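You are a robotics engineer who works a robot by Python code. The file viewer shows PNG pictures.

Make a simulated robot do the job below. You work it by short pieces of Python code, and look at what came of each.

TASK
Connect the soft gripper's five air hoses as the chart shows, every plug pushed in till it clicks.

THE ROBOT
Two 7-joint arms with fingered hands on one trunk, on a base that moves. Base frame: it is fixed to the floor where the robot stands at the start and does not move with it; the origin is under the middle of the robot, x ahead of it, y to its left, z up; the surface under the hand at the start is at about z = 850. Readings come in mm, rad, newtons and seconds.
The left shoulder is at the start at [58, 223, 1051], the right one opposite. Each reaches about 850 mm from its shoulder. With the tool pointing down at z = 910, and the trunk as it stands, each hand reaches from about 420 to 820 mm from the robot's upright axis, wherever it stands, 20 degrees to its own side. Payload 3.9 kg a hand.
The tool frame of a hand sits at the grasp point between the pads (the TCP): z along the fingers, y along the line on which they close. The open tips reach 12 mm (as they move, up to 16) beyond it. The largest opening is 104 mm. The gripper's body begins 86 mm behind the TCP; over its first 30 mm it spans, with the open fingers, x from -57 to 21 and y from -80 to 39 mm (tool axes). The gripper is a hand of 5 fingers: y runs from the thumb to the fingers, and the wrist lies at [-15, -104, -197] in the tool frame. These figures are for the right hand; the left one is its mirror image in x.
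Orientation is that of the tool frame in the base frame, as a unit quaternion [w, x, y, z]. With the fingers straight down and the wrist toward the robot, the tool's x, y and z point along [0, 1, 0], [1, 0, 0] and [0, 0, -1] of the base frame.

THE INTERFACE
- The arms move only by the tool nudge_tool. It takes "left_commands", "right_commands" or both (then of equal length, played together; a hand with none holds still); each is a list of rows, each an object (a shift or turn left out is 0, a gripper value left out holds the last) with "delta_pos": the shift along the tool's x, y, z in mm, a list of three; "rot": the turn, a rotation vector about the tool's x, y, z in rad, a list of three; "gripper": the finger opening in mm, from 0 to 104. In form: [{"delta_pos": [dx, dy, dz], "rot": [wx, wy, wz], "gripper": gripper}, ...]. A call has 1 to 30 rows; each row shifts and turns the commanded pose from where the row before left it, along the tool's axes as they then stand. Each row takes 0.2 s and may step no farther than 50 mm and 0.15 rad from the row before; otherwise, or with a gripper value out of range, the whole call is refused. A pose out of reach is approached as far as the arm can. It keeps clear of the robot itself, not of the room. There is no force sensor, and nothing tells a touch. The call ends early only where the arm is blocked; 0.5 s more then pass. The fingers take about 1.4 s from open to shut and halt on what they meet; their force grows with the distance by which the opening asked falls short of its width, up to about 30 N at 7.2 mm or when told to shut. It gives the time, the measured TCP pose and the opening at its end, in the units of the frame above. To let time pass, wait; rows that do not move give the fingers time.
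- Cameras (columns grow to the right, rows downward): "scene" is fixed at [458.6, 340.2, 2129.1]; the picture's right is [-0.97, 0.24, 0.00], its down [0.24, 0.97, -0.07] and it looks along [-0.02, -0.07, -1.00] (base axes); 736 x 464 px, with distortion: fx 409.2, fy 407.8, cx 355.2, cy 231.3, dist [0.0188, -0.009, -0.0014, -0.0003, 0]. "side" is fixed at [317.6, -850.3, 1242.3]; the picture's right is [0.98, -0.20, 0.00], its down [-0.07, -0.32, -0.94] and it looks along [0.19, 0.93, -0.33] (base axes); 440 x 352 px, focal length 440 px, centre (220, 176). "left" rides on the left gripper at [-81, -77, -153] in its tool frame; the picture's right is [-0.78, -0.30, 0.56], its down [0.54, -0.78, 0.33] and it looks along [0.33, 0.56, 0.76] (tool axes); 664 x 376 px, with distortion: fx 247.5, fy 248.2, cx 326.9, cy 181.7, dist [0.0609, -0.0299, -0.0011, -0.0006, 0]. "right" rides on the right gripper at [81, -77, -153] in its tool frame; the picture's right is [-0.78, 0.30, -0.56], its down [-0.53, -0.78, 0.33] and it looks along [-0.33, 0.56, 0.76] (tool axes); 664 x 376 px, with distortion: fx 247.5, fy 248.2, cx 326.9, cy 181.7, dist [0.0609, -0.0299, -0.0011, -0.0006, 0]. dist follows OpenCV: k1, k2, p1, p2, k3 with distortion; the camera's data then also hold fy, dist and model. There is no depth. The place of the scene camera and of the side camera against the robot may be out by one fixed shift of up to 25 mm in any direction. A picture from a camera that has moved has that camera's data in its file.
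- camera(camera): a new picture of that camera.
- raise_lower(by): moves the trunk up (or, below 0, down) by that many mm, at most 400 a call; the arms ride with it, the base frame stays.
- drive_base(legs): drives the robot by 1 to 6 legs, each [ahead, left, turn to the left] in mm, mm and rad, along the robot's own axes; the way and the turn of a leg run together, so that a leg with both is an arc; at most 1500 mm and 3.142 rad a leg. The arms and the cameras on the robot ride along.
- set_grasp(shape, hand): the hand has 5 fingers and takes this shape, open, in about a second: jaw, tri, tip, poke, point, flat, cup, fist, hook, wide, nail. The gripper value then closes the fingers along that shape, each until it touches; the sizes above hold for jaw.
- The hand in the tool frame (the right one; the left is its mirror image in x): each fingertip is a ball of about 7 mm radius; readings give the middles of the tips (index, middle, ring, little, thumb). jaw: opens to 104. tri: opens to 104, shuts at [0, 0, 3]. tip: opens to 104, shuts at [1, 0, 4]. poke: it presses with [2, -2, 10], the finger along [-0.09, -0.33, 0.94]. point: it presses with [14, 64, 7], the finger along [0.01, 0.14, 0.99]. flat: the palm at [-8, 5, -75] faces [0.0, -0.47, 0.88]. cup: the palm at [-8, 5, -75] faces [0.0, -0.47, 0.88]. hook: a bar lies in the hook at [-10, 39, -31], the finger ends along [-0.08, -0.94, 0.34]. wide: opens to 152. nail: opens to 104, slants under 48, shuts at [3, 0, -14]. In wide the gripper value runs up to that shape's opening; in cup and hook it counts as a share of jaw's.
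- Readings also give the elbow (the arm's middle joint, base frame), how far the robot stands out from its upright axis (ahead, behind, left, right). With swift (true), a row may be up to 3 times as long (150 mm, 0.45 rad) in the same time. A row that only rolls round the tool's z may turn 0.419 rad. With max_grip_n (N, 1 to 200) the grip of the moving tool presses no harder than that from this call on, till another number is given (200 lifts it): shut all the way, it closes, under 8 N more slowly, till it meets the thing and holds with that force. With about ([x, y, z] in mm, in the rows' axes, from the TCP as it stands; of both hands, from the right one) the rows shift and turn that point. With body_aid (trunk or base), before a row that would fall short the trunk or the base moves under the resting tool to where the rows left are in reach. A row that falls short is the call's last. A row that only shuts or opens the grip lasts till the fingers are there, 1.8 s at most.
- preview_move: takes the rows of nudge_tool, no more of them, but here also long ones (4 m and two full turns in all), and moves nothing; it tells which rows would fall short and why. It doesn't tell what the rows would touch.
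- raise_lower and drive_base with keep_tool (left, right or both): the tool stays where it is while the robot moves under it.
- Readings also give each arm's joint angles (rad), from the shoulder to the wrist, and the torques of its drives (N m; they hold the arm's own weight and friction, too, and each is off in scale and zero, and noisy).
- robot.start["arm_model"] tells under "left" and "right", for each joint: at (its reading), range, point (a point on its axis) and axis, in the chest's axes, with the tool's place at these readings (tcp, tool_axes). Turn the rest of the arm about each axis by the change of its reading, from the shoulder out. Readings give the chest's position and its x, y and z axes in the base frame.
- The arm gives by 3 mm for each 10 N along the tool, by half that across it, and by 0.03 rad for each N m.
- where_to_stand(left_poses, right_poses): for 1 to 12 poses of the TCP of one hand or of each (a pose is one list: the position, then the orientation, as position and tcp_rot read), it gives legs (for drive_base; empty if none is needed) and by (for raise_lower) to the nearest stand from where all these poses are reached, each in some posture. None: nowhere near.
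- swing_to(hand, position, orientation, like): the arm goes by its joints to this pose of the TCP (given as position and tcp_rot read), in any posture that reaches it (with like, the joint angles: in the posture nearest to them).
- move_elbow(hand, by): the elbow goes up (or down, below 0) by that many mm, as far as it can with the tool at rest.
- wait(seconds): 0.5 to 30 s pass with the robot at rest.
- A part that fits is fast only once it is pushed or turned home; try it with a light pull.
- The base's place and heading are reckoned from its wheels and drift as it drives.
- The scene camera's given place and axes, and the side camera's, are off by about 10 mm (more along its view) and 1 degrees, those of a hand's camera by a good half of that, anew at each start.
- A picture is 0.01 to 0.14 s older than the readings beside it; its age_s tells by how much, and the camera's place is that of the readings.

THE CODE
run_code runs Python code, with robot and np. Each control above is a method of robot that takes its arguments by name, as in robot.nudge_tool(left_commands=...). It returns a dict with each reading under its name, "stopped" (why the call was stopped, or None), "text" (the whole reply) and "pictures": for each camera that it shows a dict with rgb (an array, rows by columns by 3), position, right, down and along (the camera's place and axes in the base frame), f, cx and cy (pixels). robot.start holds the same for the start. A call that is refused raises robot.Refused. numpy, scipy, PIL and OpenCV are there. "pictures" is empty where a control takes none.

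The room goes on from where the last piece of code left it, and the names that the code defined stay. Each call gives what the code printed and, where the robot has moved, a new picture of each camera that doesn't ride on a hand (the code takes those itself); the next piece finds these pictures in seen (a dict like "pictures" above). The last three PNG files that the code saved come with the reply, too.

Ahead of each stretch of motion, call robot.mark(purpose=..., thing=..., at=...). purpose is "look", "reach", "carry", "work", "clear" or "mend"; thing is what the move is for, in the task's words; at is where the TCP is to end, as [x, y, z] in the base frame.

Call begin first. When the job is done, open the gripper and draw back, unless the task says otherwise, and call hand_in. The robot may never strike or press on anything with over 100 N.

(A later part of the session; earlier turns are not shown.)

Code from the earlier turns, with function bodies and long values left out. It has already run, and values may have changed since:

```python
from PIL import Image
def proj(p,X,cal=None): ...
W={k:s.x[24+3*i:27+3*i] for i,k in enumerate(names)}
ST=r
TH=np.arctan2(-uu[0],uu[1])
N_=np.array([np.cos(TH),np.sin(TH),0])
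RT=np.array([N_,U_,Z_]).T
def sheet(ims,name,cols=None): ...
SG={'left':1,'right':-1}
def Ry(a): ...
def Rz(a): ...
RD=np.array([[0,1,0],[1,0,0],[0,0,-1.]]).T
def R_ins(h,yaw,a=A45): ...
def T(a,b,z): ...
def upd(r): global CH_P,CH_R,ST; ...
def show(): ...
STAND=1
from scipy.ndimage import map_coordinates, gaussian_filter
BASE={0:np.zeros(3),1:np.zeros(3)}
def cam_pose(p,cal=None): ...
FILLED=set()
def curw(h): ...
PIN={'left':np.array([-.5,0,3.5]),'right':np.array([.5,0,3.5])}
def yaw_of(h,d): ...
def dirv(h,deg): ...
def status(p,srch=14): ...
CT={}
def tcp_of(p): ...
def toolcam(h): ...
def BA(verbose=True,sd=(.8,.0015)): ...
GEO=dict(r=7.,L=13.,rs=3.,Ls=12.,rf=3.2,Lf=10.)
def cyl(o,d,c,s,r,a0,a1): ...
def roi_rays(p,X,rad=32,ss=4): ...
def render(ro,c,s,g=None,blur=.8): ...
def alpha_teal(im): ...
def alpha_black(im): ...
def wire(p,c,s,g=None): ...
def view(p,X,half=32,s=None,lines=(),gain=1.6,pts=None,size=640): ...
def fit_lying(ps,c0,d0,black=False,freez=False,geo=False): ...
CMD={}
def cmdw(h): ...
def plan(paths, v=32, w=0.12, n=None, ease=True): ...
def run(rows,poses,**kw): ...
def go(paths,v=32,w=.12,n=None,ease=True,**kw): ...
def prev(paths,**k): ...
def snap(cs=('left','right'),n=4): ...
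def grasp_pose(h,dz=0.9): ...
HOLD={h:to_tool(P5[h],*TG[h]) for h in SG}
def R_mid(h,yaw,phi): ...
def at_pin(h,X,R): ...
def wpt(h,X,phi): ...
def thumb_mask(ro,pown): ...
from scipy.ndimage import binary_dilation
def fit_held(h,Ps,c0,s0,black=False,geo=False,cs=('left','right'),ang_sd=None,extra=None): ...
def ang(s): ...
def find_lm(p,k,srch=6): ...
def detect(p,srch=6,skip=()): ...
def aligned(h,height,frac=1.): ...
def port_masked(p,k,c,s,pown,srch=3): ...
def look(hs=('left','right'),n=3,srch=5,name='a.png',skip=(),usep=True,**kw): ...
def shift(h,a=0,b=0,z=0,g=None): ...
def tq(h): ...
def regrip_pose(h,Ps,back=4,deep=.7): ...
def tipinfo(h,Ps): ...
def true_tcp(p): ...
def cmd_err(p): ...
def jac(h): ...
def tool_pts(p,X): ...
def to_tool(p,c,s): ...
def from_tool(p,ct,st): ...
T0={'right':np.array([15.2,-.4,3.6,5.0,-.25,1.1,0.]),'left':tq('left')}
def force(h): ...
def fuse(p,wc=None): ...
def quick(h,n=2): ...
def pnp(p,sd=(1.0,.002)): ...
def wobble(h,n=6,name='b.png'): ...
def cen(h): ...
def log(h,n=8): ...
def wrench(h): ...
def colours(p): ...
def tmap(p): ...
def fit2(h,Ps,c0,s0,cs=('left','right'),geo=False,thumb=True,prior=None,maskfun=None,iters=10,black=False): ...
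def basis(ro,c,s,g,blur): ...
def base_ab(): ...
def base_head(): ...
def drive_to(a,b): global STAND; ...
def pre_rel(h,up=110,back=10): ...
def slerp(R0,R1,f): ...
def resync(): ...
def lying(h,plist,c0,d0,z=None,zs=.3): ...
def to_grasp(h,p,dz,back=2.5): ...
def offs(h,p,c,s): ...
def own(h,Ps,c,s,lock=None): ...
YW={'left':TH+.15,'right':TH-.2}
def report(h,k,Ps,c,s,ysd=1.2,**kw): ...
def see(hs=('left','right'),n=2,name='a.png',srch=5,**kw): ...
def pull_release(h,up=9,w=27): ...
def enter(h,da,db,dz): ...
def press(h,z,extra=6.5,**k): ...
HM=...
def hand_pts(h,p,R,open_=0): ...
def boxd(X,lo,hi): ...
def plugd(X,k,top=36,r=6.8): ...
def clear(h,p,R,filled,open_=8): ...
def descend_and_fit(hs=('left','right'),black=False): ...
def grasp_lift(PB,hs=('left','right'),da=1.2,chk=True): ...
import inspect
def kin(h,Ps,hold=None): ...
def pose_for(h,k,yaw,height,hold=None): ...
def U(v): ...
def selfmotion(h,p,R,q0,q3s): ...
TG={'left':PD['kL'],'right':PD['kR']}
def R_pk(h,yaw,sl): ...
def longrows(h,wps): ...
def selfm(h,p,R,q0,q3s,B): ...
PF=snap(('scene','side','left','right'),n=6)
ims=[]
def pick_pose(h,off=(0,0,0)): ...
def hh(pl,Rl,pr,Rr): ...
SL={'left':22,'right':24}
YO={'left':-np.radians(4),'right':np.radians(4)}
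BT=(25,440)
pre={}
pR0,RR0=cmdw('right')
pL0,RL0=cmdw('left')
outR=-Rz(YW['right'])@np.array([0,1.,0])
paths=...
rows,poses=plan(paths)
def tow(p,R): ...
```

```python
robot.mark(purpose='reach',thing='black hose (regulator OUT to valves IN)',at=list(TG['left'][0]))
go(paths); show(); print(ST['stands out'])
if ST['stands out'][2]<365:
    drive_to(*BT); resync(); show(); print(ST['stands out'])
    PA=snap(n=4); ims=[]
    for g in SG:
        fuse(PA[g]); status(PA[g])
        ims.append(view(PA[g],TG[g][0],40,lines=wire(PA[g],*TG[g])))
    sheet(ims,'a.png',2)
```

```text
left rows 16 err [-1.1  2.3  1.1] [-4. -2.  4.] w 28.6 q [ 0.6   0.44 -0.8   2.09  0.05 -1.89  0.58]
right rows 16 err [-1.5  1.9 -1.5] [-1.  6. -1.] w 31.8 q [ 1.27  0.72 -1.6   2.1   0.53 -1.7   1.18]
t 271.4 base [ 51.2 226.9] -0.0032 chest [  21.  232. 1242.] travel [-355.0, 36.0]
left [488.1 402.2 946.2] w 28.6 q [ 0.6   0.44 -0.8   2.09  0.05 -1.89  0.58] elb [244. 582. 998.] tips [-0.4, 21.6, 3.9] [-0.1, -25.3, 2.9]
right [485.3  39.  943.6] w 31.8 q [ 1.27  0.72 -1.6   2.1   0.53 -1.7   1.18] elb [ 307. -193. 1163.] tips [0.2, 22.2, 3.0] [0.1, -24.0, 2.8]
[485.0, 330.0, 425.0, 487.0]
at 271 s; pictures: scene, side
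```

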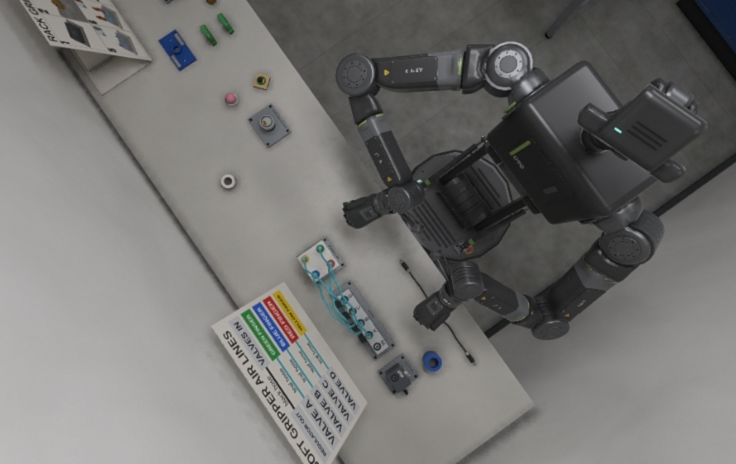

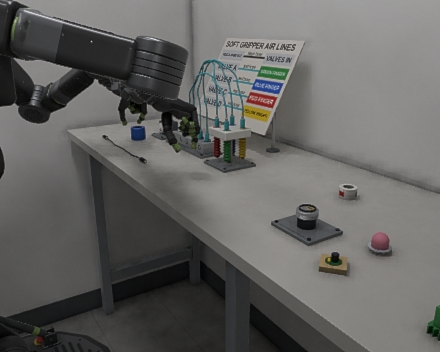

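```python
upd(robot.move_elbow(hand='left',by=-52)); show(); print(ST['stands out'])
if ST['stands out'][2]<365:
    drive_to(*BT); resync(); show(); print(ST['stands out'])
    PA=snap(n=4); ims=[]
    for g in SG:
        fuse(PA[g]); status(PA[g])
        ims.append(view(PA[g],TG[g][0],40,lines=wire(PA[g],*TG[g])))
    sheet(ims,'a.png',2)
```

```text
t 272.4 base [ 51.2 226.9] -0.0032 chest [  22.  230. 1241.] travel [-355.0, 36.0]
left [486.9 401.2 945.4] w 28.6 q [ 0.39  0.19 -0.52  2.09 -0.23 -1.86  0.22] elb [200. 504. 947.] tips [-0.4, 21.6, 3.9] [-0.1, -25.3, 2.9]
right [485.7  38.8 944.6] w 31.8 q [ 1.27  0.72 -1.6   2.1   0.53 -1.7   1.18] elb [ 306. -193. 1163.] tips [0.2, 22.2, 3.0] [0.1, -24.0, 2.8]
[484.0, 330.0, 341.0, 488.0]
left after drive err [ 2.1 -3.5 -1.7]
right after drive err [-0.2 -1.5 -0.9]
left resync [ 1.1 -3.6 -1.1]
right resync [ 0.8 -2.2 -1. ]
t 275.1 base [ 21.3 443. ] -0.0012 chest [  -5.  443. 1241.] travel [-355.0, 36.0]
left [461.1 613.4 943.4] w 28.6 q [ 0.39  0.19 -0.52  2.09 -0.23 -1.86  0.22] elb [173. 719. 950.] tips [-0.4, 21.6, 3.9] [-0.1, -25.3, 2.9]
right [457.2 252.6 944.2] w 31.8 q [ 1.27  0.72 -1.6   2.1   0.53 -1.7   1.18] elb [ 280.   18. 1160.] tips [0.2, 22.2, 3.0] [0.1, -24.0, 2.8]
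[484.0, 330.0, 343.0, 487.0]
left r1:0.89,0.45,[-1.4  1.6]; r3:0.72,0.31,[0.1 1.5]
right g3:0.84,0.44,[-2.8  1.7]; v1:0.78,0.43,[-2.8  2. ]
at 275 s; pictures: scene, side, a.png
```

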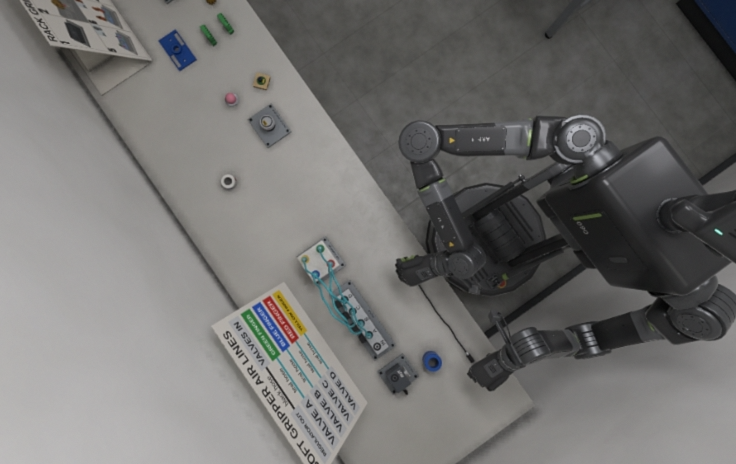

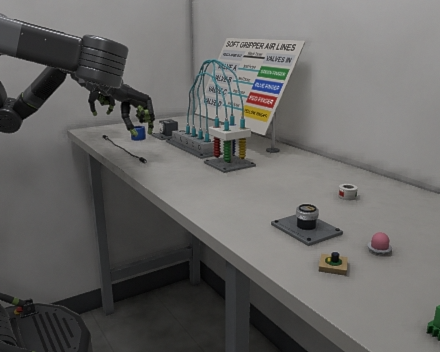

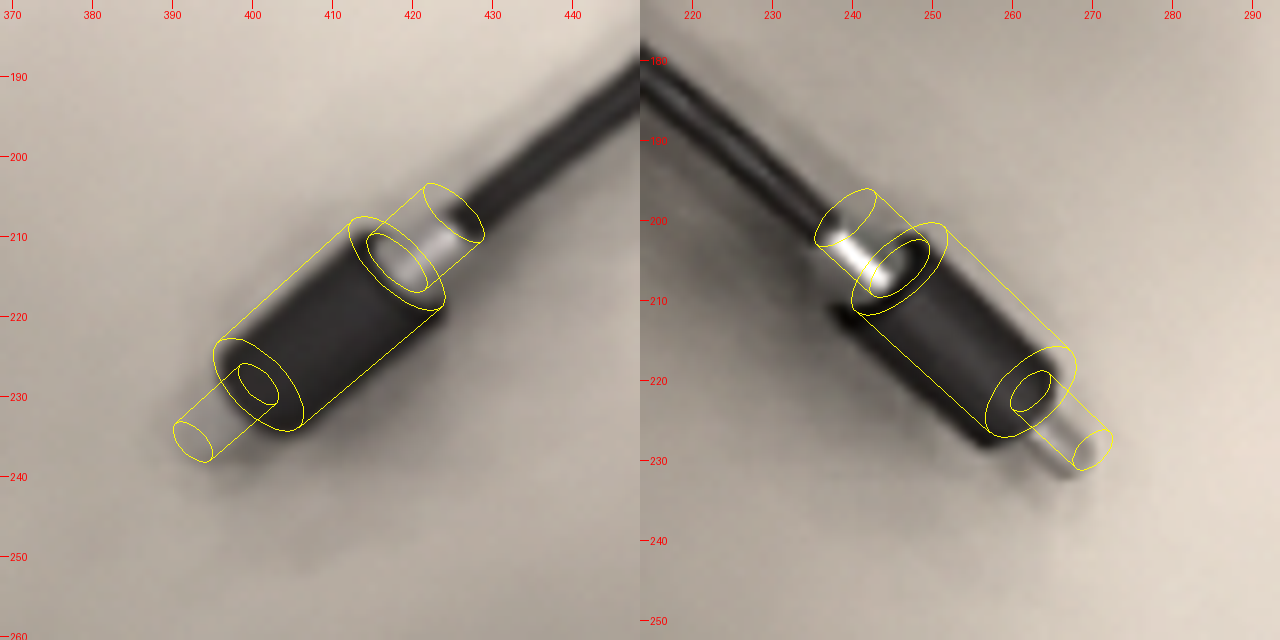

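```python
fit2_teal=fit2
BLK={'left':.9,'right':.8}; GAM=1.0
def inpaint(Y,known):
    out=Y.copy(); k=known.astype(float)
    est=np.zeros_like(Y); done=np.zeros(Y.shape,bool)
    for sg in (1.0,1.8,3.5,8):
        wk=gaussian_filter(k,sg); e=gaussian_filter(Y*k,sg)/np.maximum(wk,1e-9); m=(wk>.02)&~done; est[m]=e[m]; done|=m
    est[~done]=Y[known].mean(); return est
def caps_mask(ro,pown,segs,grow=0):
    H,Wd=ro['shape'];ss=ro['ss']; d=ro['d'].reshape(H,ss,Wd,ss,3).mean((1,3)); d/=np.linalg.norm(d,axis=2)[...,None]; m=np.zeros((H,Wd),bool)
    for a,b,r in segs:
        for x in tool_pts(pown,np.linspace(a,b,10)):
            v=x-ro['o']; m|=np.linalg.norm(v-(d@v)[...,None]*d,axis=2)<r+grow
    return m
DBG={}
def fitk(h,Ps,c0,s0,cs=('left','right'),geo=False,thumb=True,prior=None,maskfun=None,iters=10,black=True):
    D=[]
    for g in cs:
        p=Ps[g]; R,t=cam_pose(p); uv=proj(p,c0)
        if ((c0-t)@R)[2]<40 or not(8<uv[0]<656 and 8<uv[1]<368): continue
        ro=roi_rays(p,c0,32,ss=3); x0,y0,x1,y1=ro['box']; im=p['rgb'][y0:y1,x0:x1].astype(float); y=100*(im.mean(2)/100)**GAM
        bad=np.zeros(y.shape,bool)
        if thumb:
            tip=Ps[h]['tips'][4]; bad|=caps_mask(ro,Ps[h],[(tip,tip+[0,-16,-19],8.6),(tip+[0,-16,-19],tip+[0,-32,-48],11)])
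        if maskfun: bad|=maskfun(ro)
        D.append((ro,y,~bad,BLK[g]))
    e1=np.cross(s0,N_);e1/=np.linalg.norm(e1);e2=np.cross(s0,e1); nv=10 if geo else 5
    def un(v):
        v=np.r_[v,np.zeros(10-len(v))]; s=s0+(v[3]*e1+v[4]*e2)/12
        return c0+v[:3],s/np.linalg.norm(s),dict(GK,r=GK['r']+v[5],L=GK['L']+v[6],rf=GK['rf']+v[7],Lf=GK['Lf']+v[8]),v[9]*.4
    cv=lambda B:np.clip(B[0]+B[6]+B[9]+B[10]+B[11],0,1)
    v=np.zeros(nv)
    for it in range(iters):
        c,s,g,db=un(v); Ws=[];co=[]
        for ro,y,ok,bl in D:
            B=basis(ro,c,s,g,bl+db); cov=cv(B); gr=3 if it<3 else 1
            bg=inpaint(y,~binary_dilation(cov>.12,iterations=gr)&ok)
            near=binary_dilation(B[0]+B[6]+B[10]>.4,iterations=4 if it<3 else 2)&ok
            A=B[:,near].T; yy=(y-(1-cov)*bg)[near]; m0=np.percentile(y[near&(B[0]+B[6]>.5)],35) if (near&(B[0]+B[6]>.5)).any() else 25
            pr=np.r_[m0,0,0,0,0,0,m0*1.2,0,0,80,90,m0]; lam=np.r_[.5,1.5,2,2,3,3,1,3,3,.3,.2,1.]*(3 if it<3 else 1); w=np.ones(len(A))
            for k in range(2):
                x=np.linalg.lstsq(np.r_[A*w[:,None],np.diag(lam)],np.r_[yy*w,lam*pr],rcond=None)[0]; w=1/np.sqrt(1+((A@x-yy)/(40 if it<3 else 14))**2)
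            Ws.append((near,w/70,bg));co.append(x)
        def f(v):
            c,s,g,db=un(v); r=[]
            for (ro,y,ok,bl),(near,w,bg),x in zip(D,Ws,co):
                B=basis(ro,c,s,g,bl+db); M=np.tensordot(x,B,1)+(1-cv(B))*bg; r.append((M-y)[near]*w); DBG[ro['p']['name']]=(y,M,near)
            return np.concatenate(r+[v[:5]*.02,v[5:]*.2]+([prior(c,s)] if prior else []))
        J=np.array([(f(v+.25*e)-f(v-.25*e))/.5 for e in np.eye(nv)]).T; r=f(v)
        dv=-np.linalg.lstsq(J,r,rcond=None)[0]; v+=np.clip(dv*1.2,-2,2)
        if it>3 and np.abs(dv).max()<.03: break
    c,s,g,db=un(v); return c,s,g,db,float(np.sqrt(np.mean(r**2)))
def dbg(g):
    y,M,near=DBG[g]; im=np.c_[y,np.where(near,M,y*.5),np.where(near,70+2*(y-M),70)]; im=np.clip(im*1.8,0,255).astype(np.uint8)
    return Image.fromarray(im).resize((1280,int(1280*im.shape[0]/im.shape[1])),Image.BICUBIC).convert('RGB')
GK=dict(GEO); fit2=fitk
for g in SG:
    for i in range(2): TG[g]=lying(g,PA[g],*TG[g],z=856.8)
ims=[]
for GAM in (1.0,2.0):
  for g in SG:
    c,s,gg,db,rms=fitk(g,{g:PA[g]},*TG[g],cs=(g,),thumb=False,geo=True,prior=lambda c,s:np.array([(c[2]-856.8)*2,s[2]*20]),iters=12)
    print(GAM,g,(c@RT).round(1),{k:round(v,2) for k,v in gg.items()},round(db,2),round(rms,3))
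    if GAM==1: ims.append(dbg(g))
GAM=1.0
sheet(ims,'a.png',1)
```

```text
left lying [460.  606.7 856.5] dir -0.8 pitch 0.6 rms 0.058
left lying [460.1 606.8 856.4] dir -0.8 pitch 0.6 rms 0.058
right lying [459.9 267.3 856.8] dir -0.4 pitch 0.3 rms 0.081
right lying [459.9 267.3 856.8] dir -0.4 pitch 0.4 rms 0.081
1.0 left [460.  606.8 856.8] {'r': np.float64(6.63), 'L': np.float64(12.33), 'rs': 3.0, 'Ls': 12.75, 'rf': np.float64(3.31), 'Lf': np.float64(9.71)} -0.07 0.052
1.0 right [459.9 266.9 856.8] {'r': np.float64(6.62), 'L': np.float64(12.13), 'rs': 3.0, 'Ls': 12.75, 'rf': np.float64(2.1), 'Lf': np.float64(9.68)} -0.15 0.076
2.0 left [459.9 606.7 856.8] {'r': np.float64(6.89), 'L': np.float64(12.41), 'rs': 3.0, 'Ls': 12.75, 'rf': np.float64(2.5), 'Lf': np.float64(9.53)} -0.11 0.06
2.0 right [459.9 266.9 856.8] {'r': np.float64(6.85), 'L': np.float64(12.24), 'rs': 3.0, 'Ls': 12.75, 'rf': np.float64(1.48), 'Lf': np.float64(9.36)} -0.24 0.072
at 275 s; pictures: a.png
```

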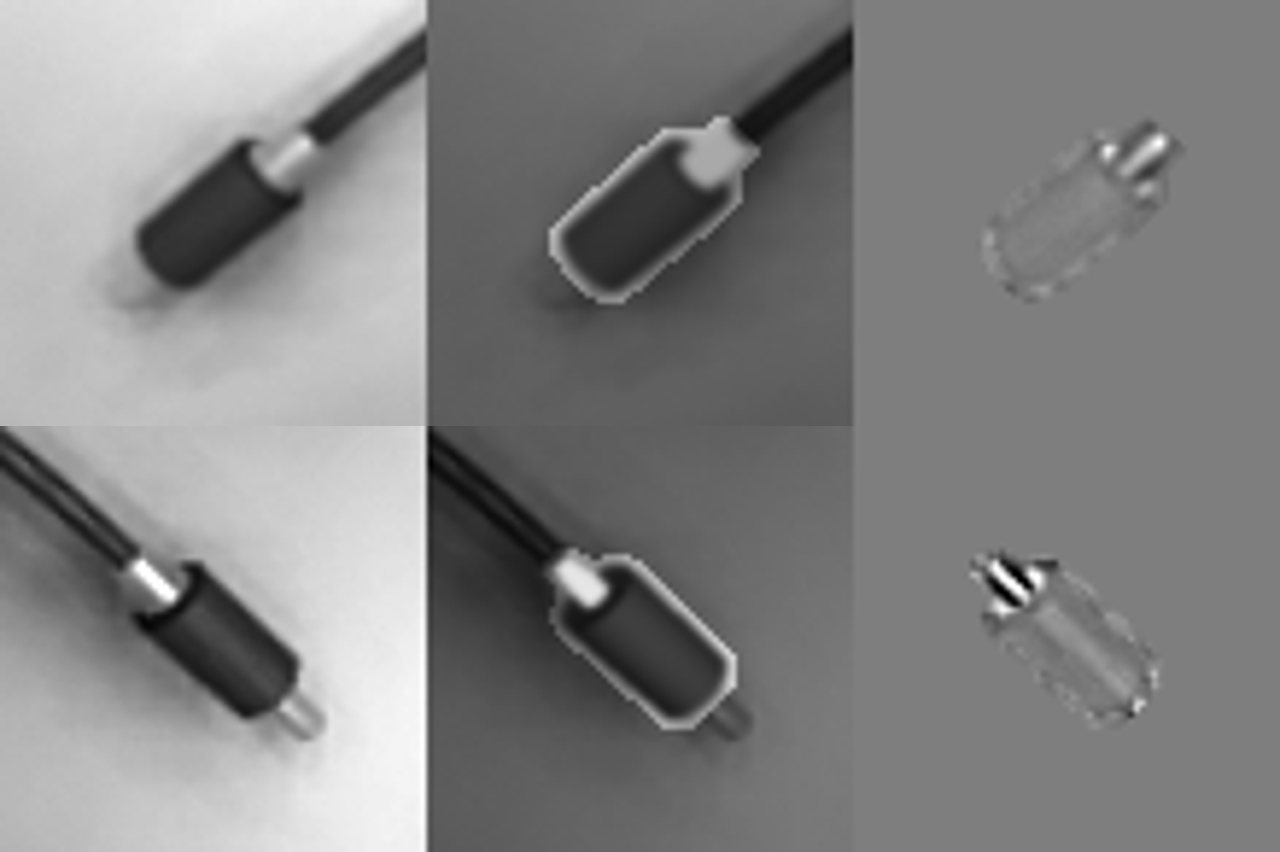

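```python
src=inspect.getsource(fitk).replace("near=binary_dilation(B[0]+B[6]+B[10]>.4,iterations=4 if it<3 else 2)&ok","near=binary_dilation(B[0]+B[6]+B[10]>.4,iterations=4 if it<3 else 2)&ok&~((B[10]+B[9]>.3)&(y>118))")
exec(src); fit2=fitk; GK=dict(GEO,r=6.65,rf=4.0,Lf=9.6); BLK={'left':.85,'right':.7}
PORT={'left':'OUT','right':'IN'}; CARRY='black hose to regulator OUT and valves IN'; CS={g:('left','right') for g in SG}
hs=('left','right')
tg={g:pick_pose(g,np.array([0,0,14])-3.5*TG[g][1]) for g in hs}; print(hh(*tg['left'],*tg['right']))
go({g:[(*tg[g],30)] for g in hs},v=26)
PB=snap(n=4); ims=[]
for g in hs:
    fuse(PB[g]); print(((PB[g]['tcp'][0]-CMD[g][0])@RT).round(1))
    for i in range(2): TG[g]=lying(g,PB[g],*TG[g],z=856.8)
    ims.append(view(PB[g],TG[g][0],40,lines=wire(PB[g],*TG[g]),pts=proj(PB[g],tool_pts(PB[g],PB[g]['tips'][[0,4]])))); T0[g]=tq(g)
    print(g,((to_grasp(g,PB[g],-.3,3.5)[0]-cmdw(g)[0])@RT).round(1))
sheet(ims,'a.png',2); show(); print(ST['stands out'])
```

```text
(20, 'cam', 'cam')
left rows 5 err [ 0.8 -0.2  2.3] [-2.  1.  5.] w 28.6 q [ 0.3   0.21 -0.6   1.96 -0.27 -1.67  0.34]
right rows 5 err [-1.1 -1.2 -1.5] [-1.  5. -1.] w 30.4 q [ 1.14  0.64 -1.66  1.98  0.39 -1.62  1.25]
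[ 0.3 -0.3  0.3]
left lying [460.7 607.1 856.4] dir -0.8 pitch 0.2 rms 0.048
left lying [460.7 607.1 856.4] dir -0.8 pitch 0.2 rms 0.049
left [  0.3   0.6 -14.7]
[-0.4 -1.2 -0.8]
right lying [460.5 267.8 856.9] dir -0.0 pitch -0.2 rms 0.07
right lying [460.6 267.7 856.9] dir -0.0 pitch -0.2 rms 0.07
right [  1.1   1.6 -13.4]
t 276.5 base [ 21.3 443. ] -0.0012 chest [  -6.  443. 1240.] travel [-355.0, 36.0]
left [462.  598.1 876.1] w 28.6 q [ 0.3   0.21 -0.6   1.96 -0.27 -1.67  0.34] elb [144. 723. 938.] tips [-0.4, 21.6, 3.9] [-0.1, -25.3, 2.9]
right [456.5 266.5 872.7] w 30.4 q [ 1.14  0.64 -1.66  1.98  0.39 -1.62  1.25] elb [ 278.   38. 1126.] tips [0.2, 22.2, 3.0] [0.1, -23.2, 3.3]
[486.0, 331.0, 349.0, 469.0]
at 277 s; pictures: scene, side, a.png
```

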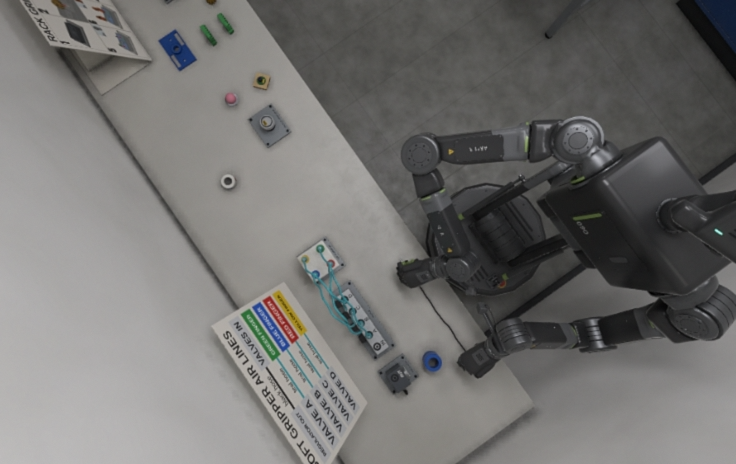

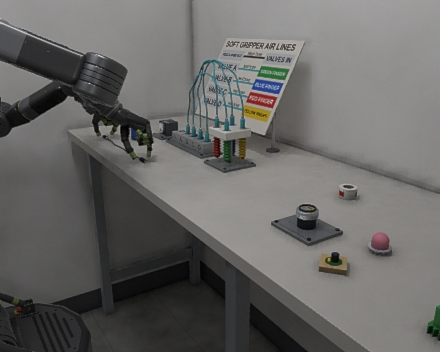

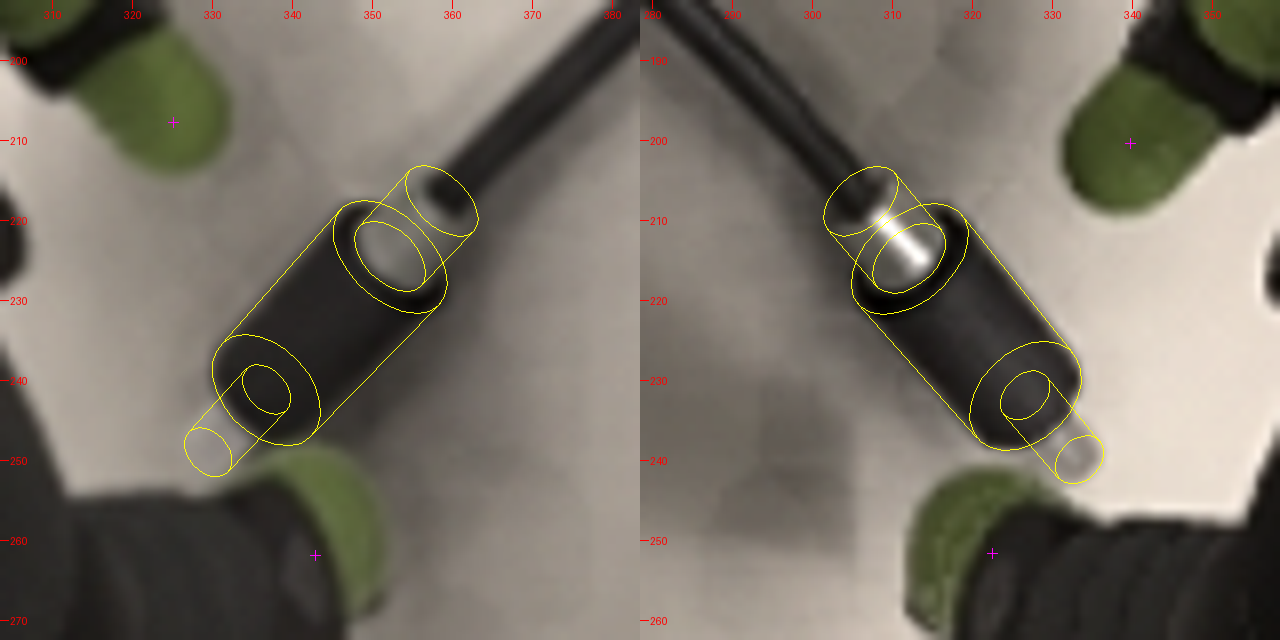

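```python
DZ={'left':-0.9,'right':-0.3}
go({g:[(to_grasp(g,PB[g],DZ[g],3.5)[0]+0.6*N_,cmdw(g)[1],22)] for g in hs},n=4); F={g:force(g) for g in hs}; print(F)
PC=snap(n=3); ims=[]
for g in hs:
    fuse(PC[g],0); X=tool_pts(PC[g],PC[g]['tips'][[0,4]]); print(g,'tips z',X[:,2].round(1)); offs(g,PC[g],*TG[g])
    ims.append(view(PC[g],TG[g][0],36,lines=wire(PC[g],*TG[g]),pts=proj(PC[g],X),gain=2.2))
sheet(ims,'a.png',2)
```

```text
left rows 4 err [ 0.3 -1.6  2.7] [-2. -6.  5.] w 22.9 q [ 0.29  0.22 -0.6   1.94 -0.28 -1.63  0.36]
right rows 4 err [-0.9 -1.3  2.1] [ 0.  4. -1.] w 19.4 q [ 1.14  0.63 -1.69  1.95  0.38 -1.6   1.26]
{'left': array([-0.2,  0.1,  6.8]), 'right': array([0.9, 0. , 0.9])}
left tips z [858.1 858.8]
left plug beyond tips [1.7 2.5] tips behind ctr [6.1 2.1] y [-17.3  17.4]
right tips z [859.7 860.4]
right plug beyond tips [2.8 3.4] tips behind ctr [4.3 0.6] y [-17.6  18.1]
at 278 s; pictures: scene, side, a.png
```

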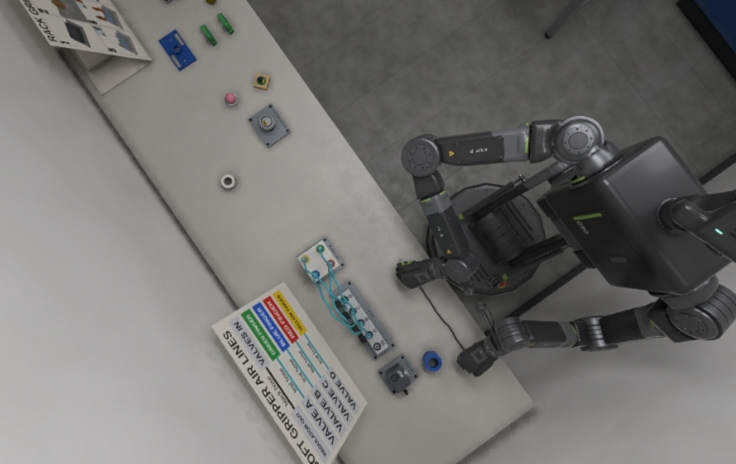

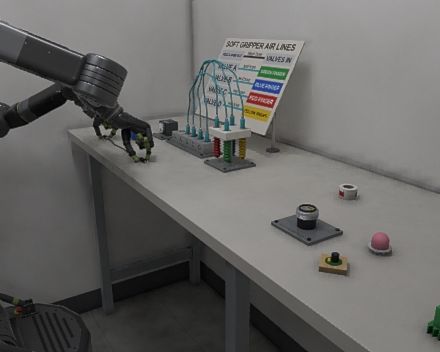

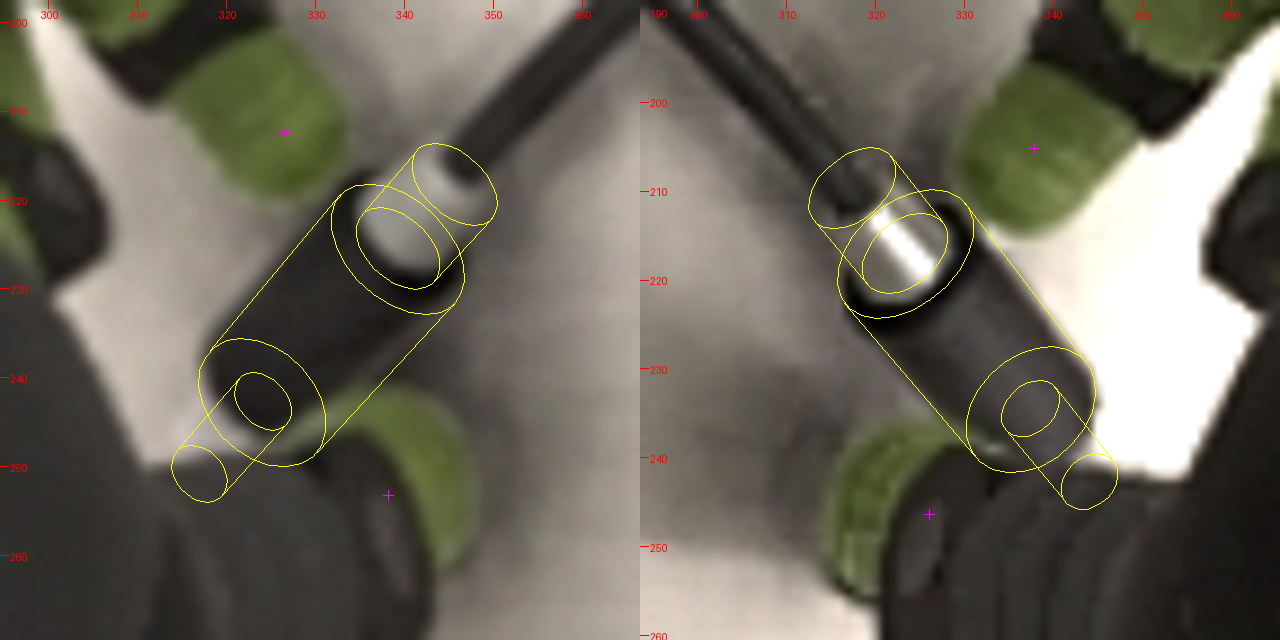

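```python
go({'left':[shift('left',0,0.3,0.9,19)],'right':[shift('right',0,0.6,-0.8,19)]},n=1); print({g:force(g) for g in hs})
go({g:[shift(g,0,0,0,0)] for g in hs},n=1,max_grip_n=11); print({g:force(g) for g in hs})
PE=snap(n=3); ims=[]
for g in hs:
    fuse(PE[g],0); ims.append(own(g,PE,*TG[g]))
sheet(ims,'a.png',2); sheet([dbg(g) for g in hs],'b.png',1); show()
```

```text
left rows 1 err [ 0.2 -1.6  1.6] [-2. -3.  4.] w 19.8 q [ 0.29  0.22 -0.6   1.93 -0.28 -1.63  0.36]
right rows 1 err [-1.6 -1.3  2.9] [ 0.  3. -4.] w 21.1 q [ 1.14  0.63 -1.69  1.95  0.37 -1.6   1.26]
{'left': array([-0.8,  0.2,  4.9]), 'right': array([-0. ,  0.3,  5.1])}
left rows 1 err [ 1.4 -1.6  3.1] [-3. -7.  6.] w 16.0 q [ 0.29  0.22 -0.6   1.93 -0.28 -1.63  0.36]
right rows 1 err [-0.4 -1.6  2.1] [ 1.  2. -1.] w 16.7 q [ 1.14  0.63 -1.69  1.95  0.37 -1.6   1.26]
{'left': array([-0.9,  0.7,  6.7]), 'right': array([2.1, 0.1, 3.9])}
left plug beyond tips [2.2 3.7] tips behind ctr [5.4 3.5] y [-9.8 12.6]
   hold [2.  0.5 6.6] [ 0.936 -0.027  0.352] rms 0.057
right plug beyond tips [0.6 2.6] tips behind ctr [4.7 4.4] y [-12.8   9.9]
   hold [-2.5  0.1  5.5] [-0.911 -0.04   0.41 ] rms 0.076
t 279.4 base [ 21.3 443. ] -0.0012 chest [  -7.  444. 1241.] travel [-355.0, 36.0]
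left [463.5 597.6 862.6] w 16.0 q [ 0.29  0.22 -0.6   1.93 -0.28 -1.63  0.36] elb [138. 725. 934.] tips [-2.0, 10.3, 2.8] [-0.3, -12.1, 1.8]
right [458.8 268.3 862.1] w 16.7 q [ 1.14  0.63 -1.69  1.95  0.37 -1.6   1.26] elb [ 283.   43. 1119.] tips [1.1, 12.9, 3.2] [0.8, -9.8, 1.1]
at 279 s; pictures: scene, side, a.png, b.png
```

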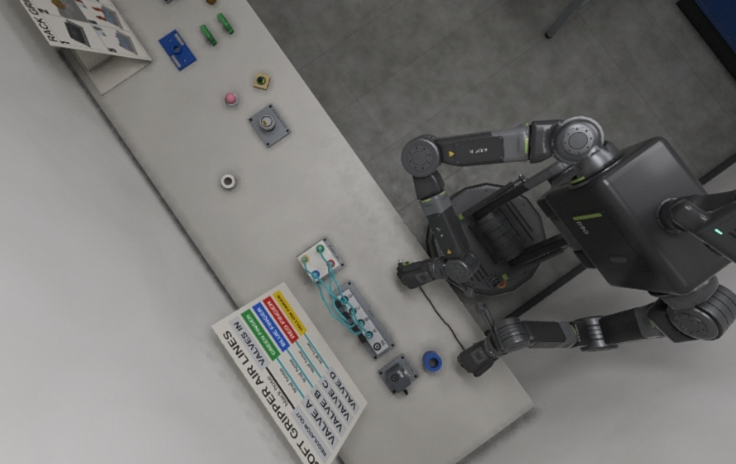

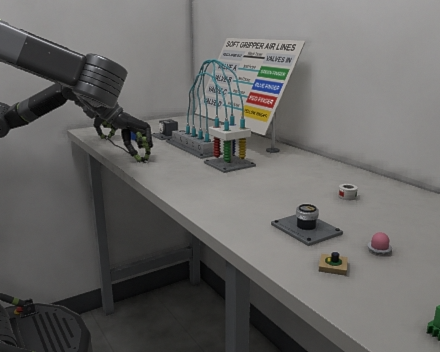

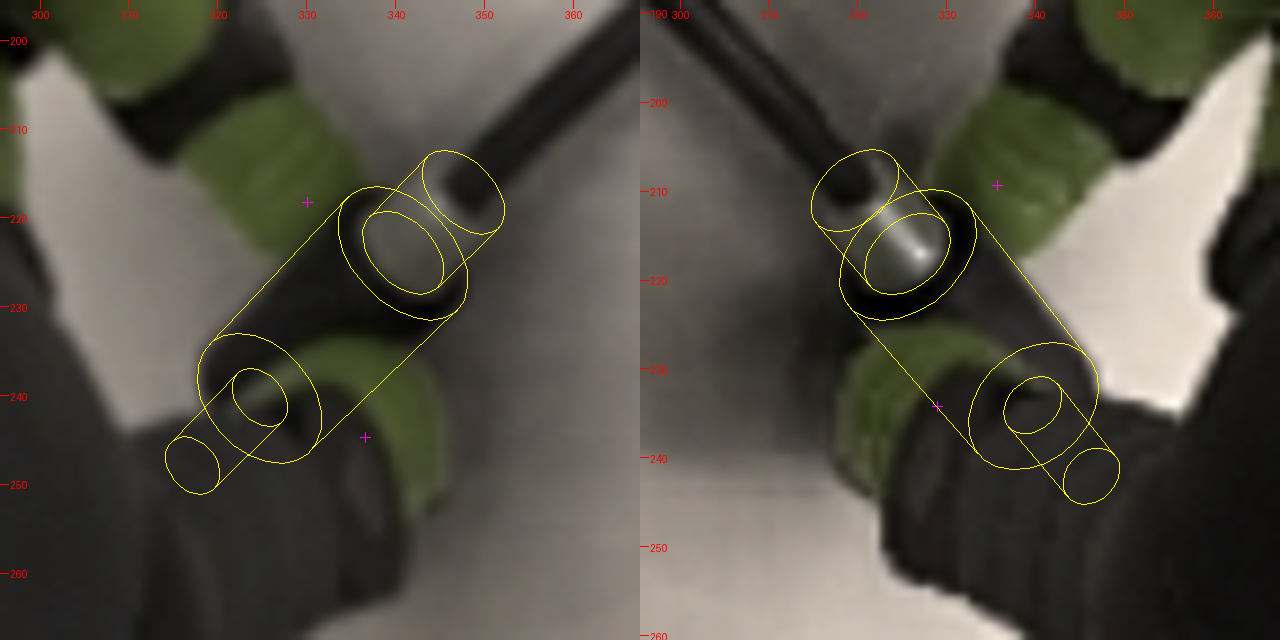

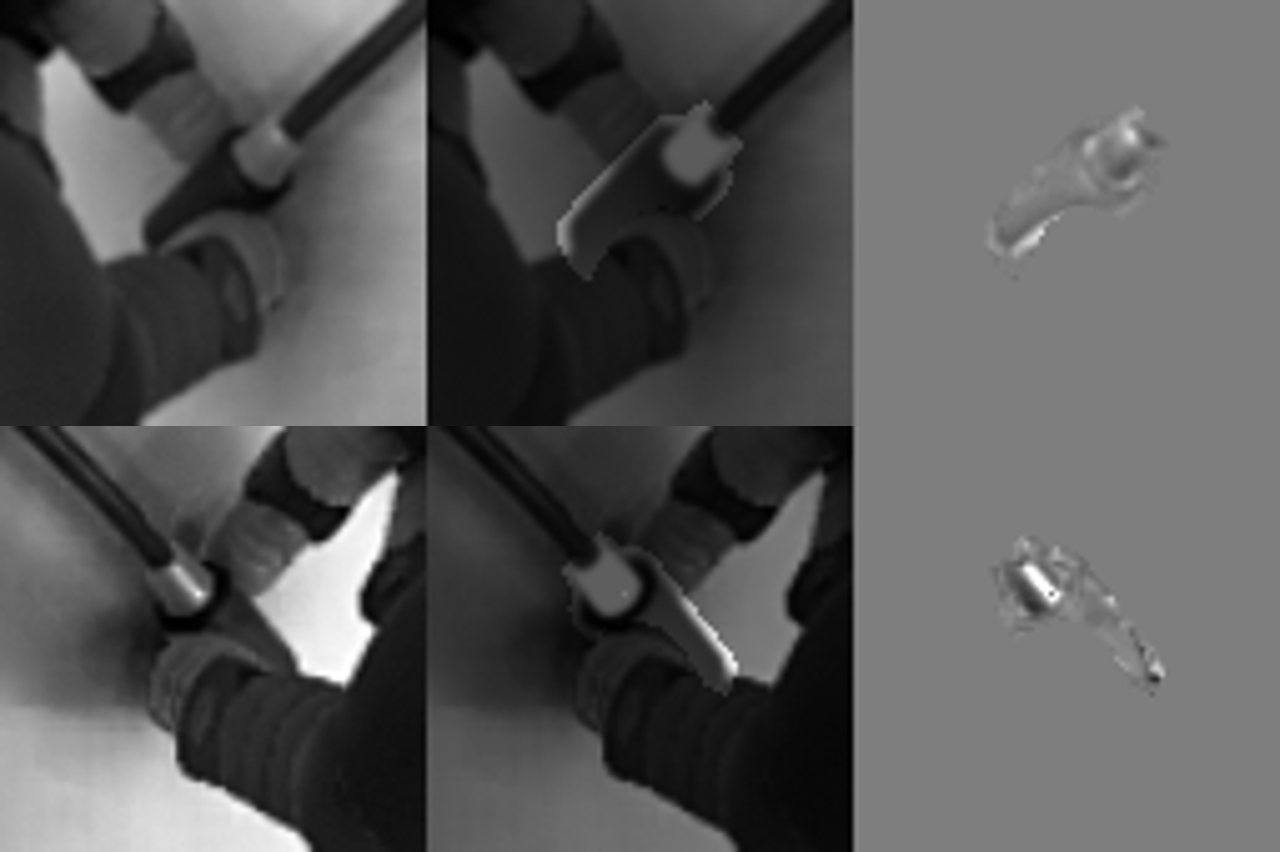

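```python
go({g:[shift(g,0,0,0,0)] for g in hs},n=1,max_grip_n=14)
robot.mark(purpose='carry',thing=CARRY,at=list(W['OUT']+[0,0,50]))
y0={g:yaw_of(g,TG[g][1])+YO[g] for g in SG}
YW={'left':TH+.35,'right':TH-.25}
def R_mid(h,yaw,phi): return Rz(yaw)@RD@Ry(SG[h]*np.radians(SL[h]-phi))
print([np.abs(R_mid(g,y0[g],0)-cmdw(g)[1]).max().round(3) for g in SG])
X0={g:cmdw(g)[0]+cmdw(g)[1]@PIN[g] for g in SG}
tg={g:wpt(g,X0[g]+T(0,-3*SG[g],24),7) for g in SG}; print(hh(*tg['left'],*tg['right']))
go({g:[tg[g]] for g in SG},v=10)
PE=snap(n=3); ims=[]
for g in hs:
    fuse(PE[g],0); ims.append(own(g,PE,*from_tool(PE[g],*HOLD[g])))
sheet(ims,'a.png',2); show(); print(ST['stands out'])
```

```text
left rows 1 err [ 1.4 -2.1  3. ] [-2. -6.  5.] w 14.6 q [ 0.29  0.22 -0.6   1.93 -0.28 -1.63  0.36]
right rows 1 err [-0.6 -2.   2.4] [ 1.  2. -3.] w 14.8 q [ 1.14  0.63 -1.69  1.95  0.37 -1.6   1.26]
[np.float64(0.001), np.float64(0.007)]
(39, 'cam', 'cam')
left rows 4 err [-0.4 -1.6  0.9] [-4.  1.  4.] w 10.0 q [ 0.29  0.2  -0.52  2.   -0.18 -1.67  0.36]
right rows 4 err [ 0.4 -1.4 -0.8] [-3. 10. -9.] w 15.9 q [ 1.14  0.7  -1.61  2.01  0.44 -1.54  1.28]
left plug beyond tips [1.1 2.3] tips behind ctr [3.2 2.2] y [-12.1  11.5]
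   hold [ 1.4 -0.6  6.7] [ 0.967 -0.038  0.253] rms 0.055
right plug beyond tips [1.3 2.3] tips behind ctr [5.1 4.1] y [-13.9  10.2]
   hold [-2.6 -1.   5.6] [-0.957 -0.063  0.284] rms 0.076
t 281.4 base [ 21.3 443. ] -0.0012 chest [  -5.  443. 1240.] travel [-355.0, 36.0]
left [461.7 595.1 884.4] w 10.0 q [ 0.29  0.2  -0.52  2.   -0.18 -1.67  0.36] elb [142. 721. 937.] tips [-0.9, 11.5, 4.9] [-0.5, -12.1, 3.8]
right [459.8 271.  883.3] w 15.9 q [ 1.14  0.7  -1.61  2.01  0.44 -1.54  1.28] elb [ 271.   26. 1129.] tips [1.1, 12.9, 3.2] [1.3, -11.2, 2.0]
[483.0, 331.0, 345.0, 482.0]
at 282 s; pictures: scene, side, a.png
```

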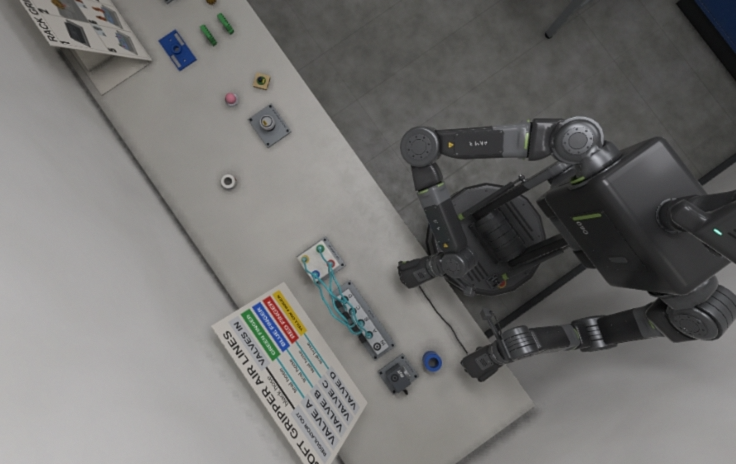

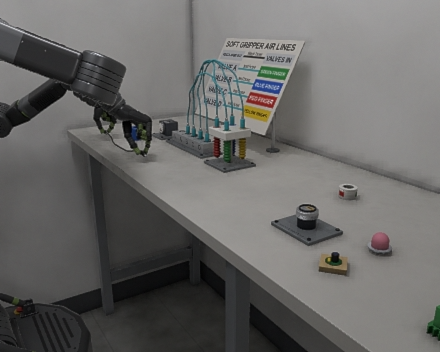

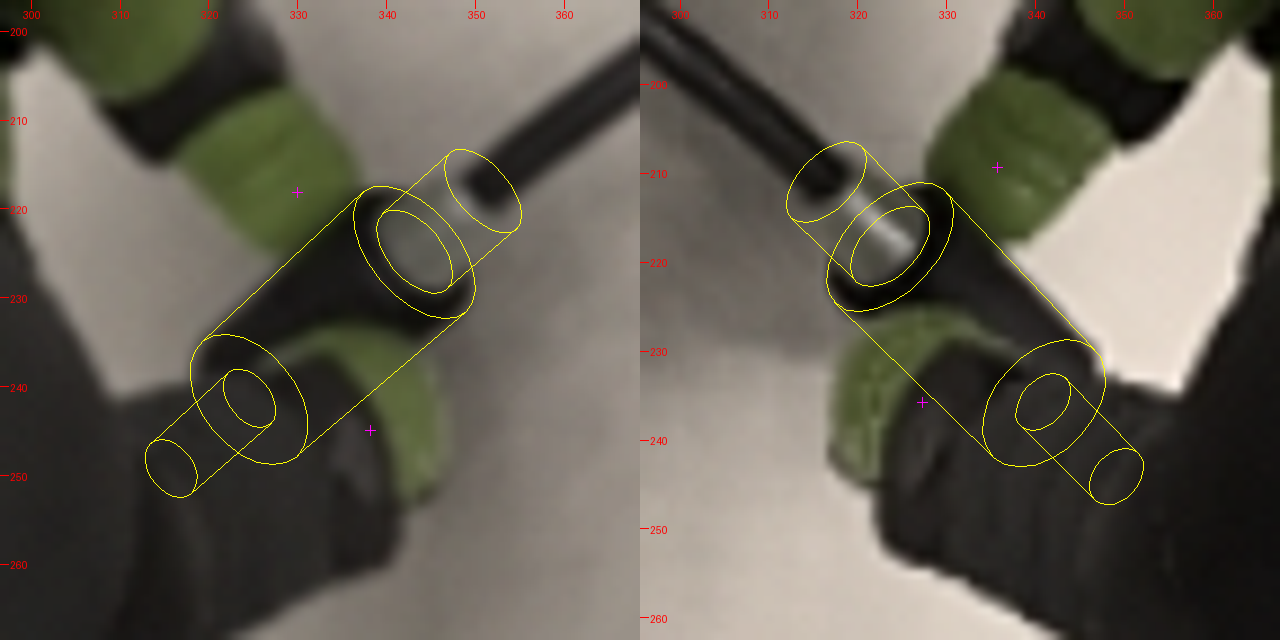

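```python
paths={'left':[wpt('left',T(490,588,932),36),wpt('left',T(550,552,972),64),wpt('left',T(612,528,985),90)],
       'right':[wpt('right',T(484,284,932),36),wpt('right',T(520,316,968),64),wpt('right',T(552,386,980),90)]}
prev(paths); rows,poses=plan(paths); print([hh(*poses['left'][i],*poses['right'][i])[0] for i in range(len(poses['left']))])
for g in SG: print(g,[clear(g,q[0],q[1],FILLED,0) for q in paths[g]])
def camproj(g,pose,X):
    p,R=pose; t,Rt=CT[g]; v=(np.atleast_2d(X)-(p+R@t))@(R@Rt); return (v[:,:2]/v[:,2:]*247.5+[327,182]).round(0)
print('right cam sees left plug, OUT, IN',camproj('right',paths['right'][-1],[paths['left'][-1][0],W['OUT']+[0,0,25],W['IN']]))
print('left cam sees right plug, OUT, IN',camproj('left',paths['left'][-1],[paths['right'][-1][0],W['OUT'],W['IN']]))
go({'right':[shift('right',0,0,0,0)]},n=1,max_grip_n=17)
```

```text
{'left': 16, 'right': 16} every row is in reach
left 
[53, 76, 99, 124, 149, 174, 196, 214, 231, 224, 209, 192, 173, 152, 136, 129]
left [{}, {}, {}]
right [{}, {}, {}]
right cam sees left plug, OUT, IN [[217. 207.]
 [275. 187.]
 [350. 191.]]
left cam sees right plug, OUT, IN [[482. 347.]
 [309. 221.]
 [369. 256.]]
right rows 1 err [ 0.4 -1.4 -1.1] [-3. 10. -9.] w 12.9 q [ 1.14  0.7  -1.61  2.01  0.44 -1.54  1.28]
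at 283 s; pictures: scene, side
```

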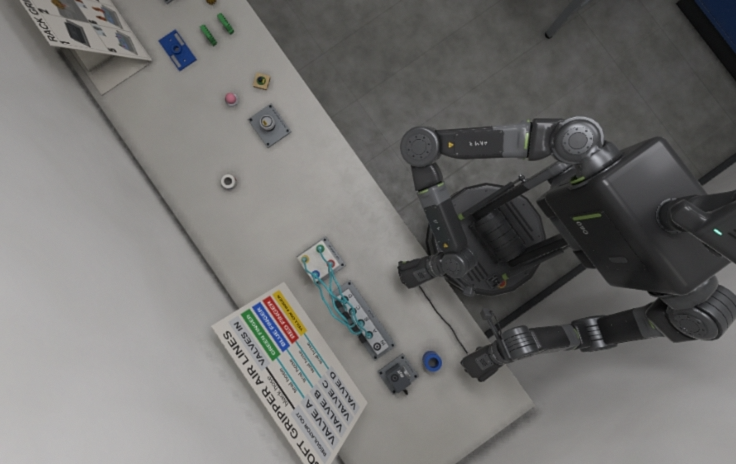

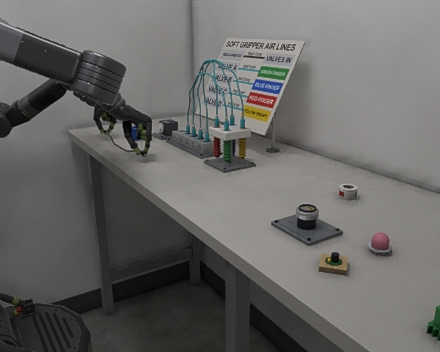

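```python
go(paths); show(); print(ST['stands out'])
Ps=snap(n=4)
for g in SG: fuse(Ps[g]); status(Ps[g])
sheet([Image.fromarray(np.clip(Ps[g]['rgb']*1.35,0,255).astype(np.uint8)).resize((1328,752)) for g in SG],'b.png',1)
```

```text
left rows 16 err [1.1 1.3 1.5] [-2.  0.  2.] w 0.0 q [ 0.38  0.2  -0.19  1.65  0.73 -0.77  0.9 ]
right rows 16 err [ 2.8 -2.2 -1.3] [-5.  8. -7.] w 0.1 q [ 0.68  0.77 -1.    1.83  0.36 -0.44  1.94]
t 286.9 base [ 21.3 443. ] -0.0012 chest [  -5.  444. 1242.] travel [-355.0, 36.0]
left [612.3 526.9 987.3] w 0.0 q [ 0.38  0.2  -0.19  1.65  0.73 -0.77  0.9 ] elb [169. 728. 950.] tips [-1.7, 4.6, 4.3] [0.7, -4.4, 2.6]
right [552.8 375.4 979.7] w 0.1 q [ 0.68  0.77 -1.    1.83  0.36 -0.44  1.94] elb [ 192.    1. 1054.] tips [1.8, 4.6, 4.8] [-1.7, -4.2, 1.9]
[613.0, 330.0, 346.0, 519.0]
left IN:0.93,0.41,[-2.2  2.6]; g1:0.72,0.36,[-5.8  7.5]; g2:0.78,0.35,[ -0.6 -13.7]; v1:0.94,0.38,[-1.9  4. ]; v3:0.95,0.45,[-1.6  1.6]; v4:0.74,0.27,[-2.5  1.5]; r1:0.97,0.44,[-1.6  1.6]; r2:0.76,0.19,[6.7 0.3]; r3:0.73,0.51,[-1.3  1.2]
right OUT:0.85,0.23,[-0.1  1.3]; g2:0.91,0.62,[-0.5  1.2]; g3:0.81,0.55,[-0.5  1.1]; v1:0.93,0.58,[-0.4  1.1]; r1:0.95,0.50,[-0.   1.1]; r2:0.88,0.39,[-0.1  1.2]; r3:0.87,0.44,[-0.3  1.1]
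at 287 s; pictures: scene, side, b.png
```

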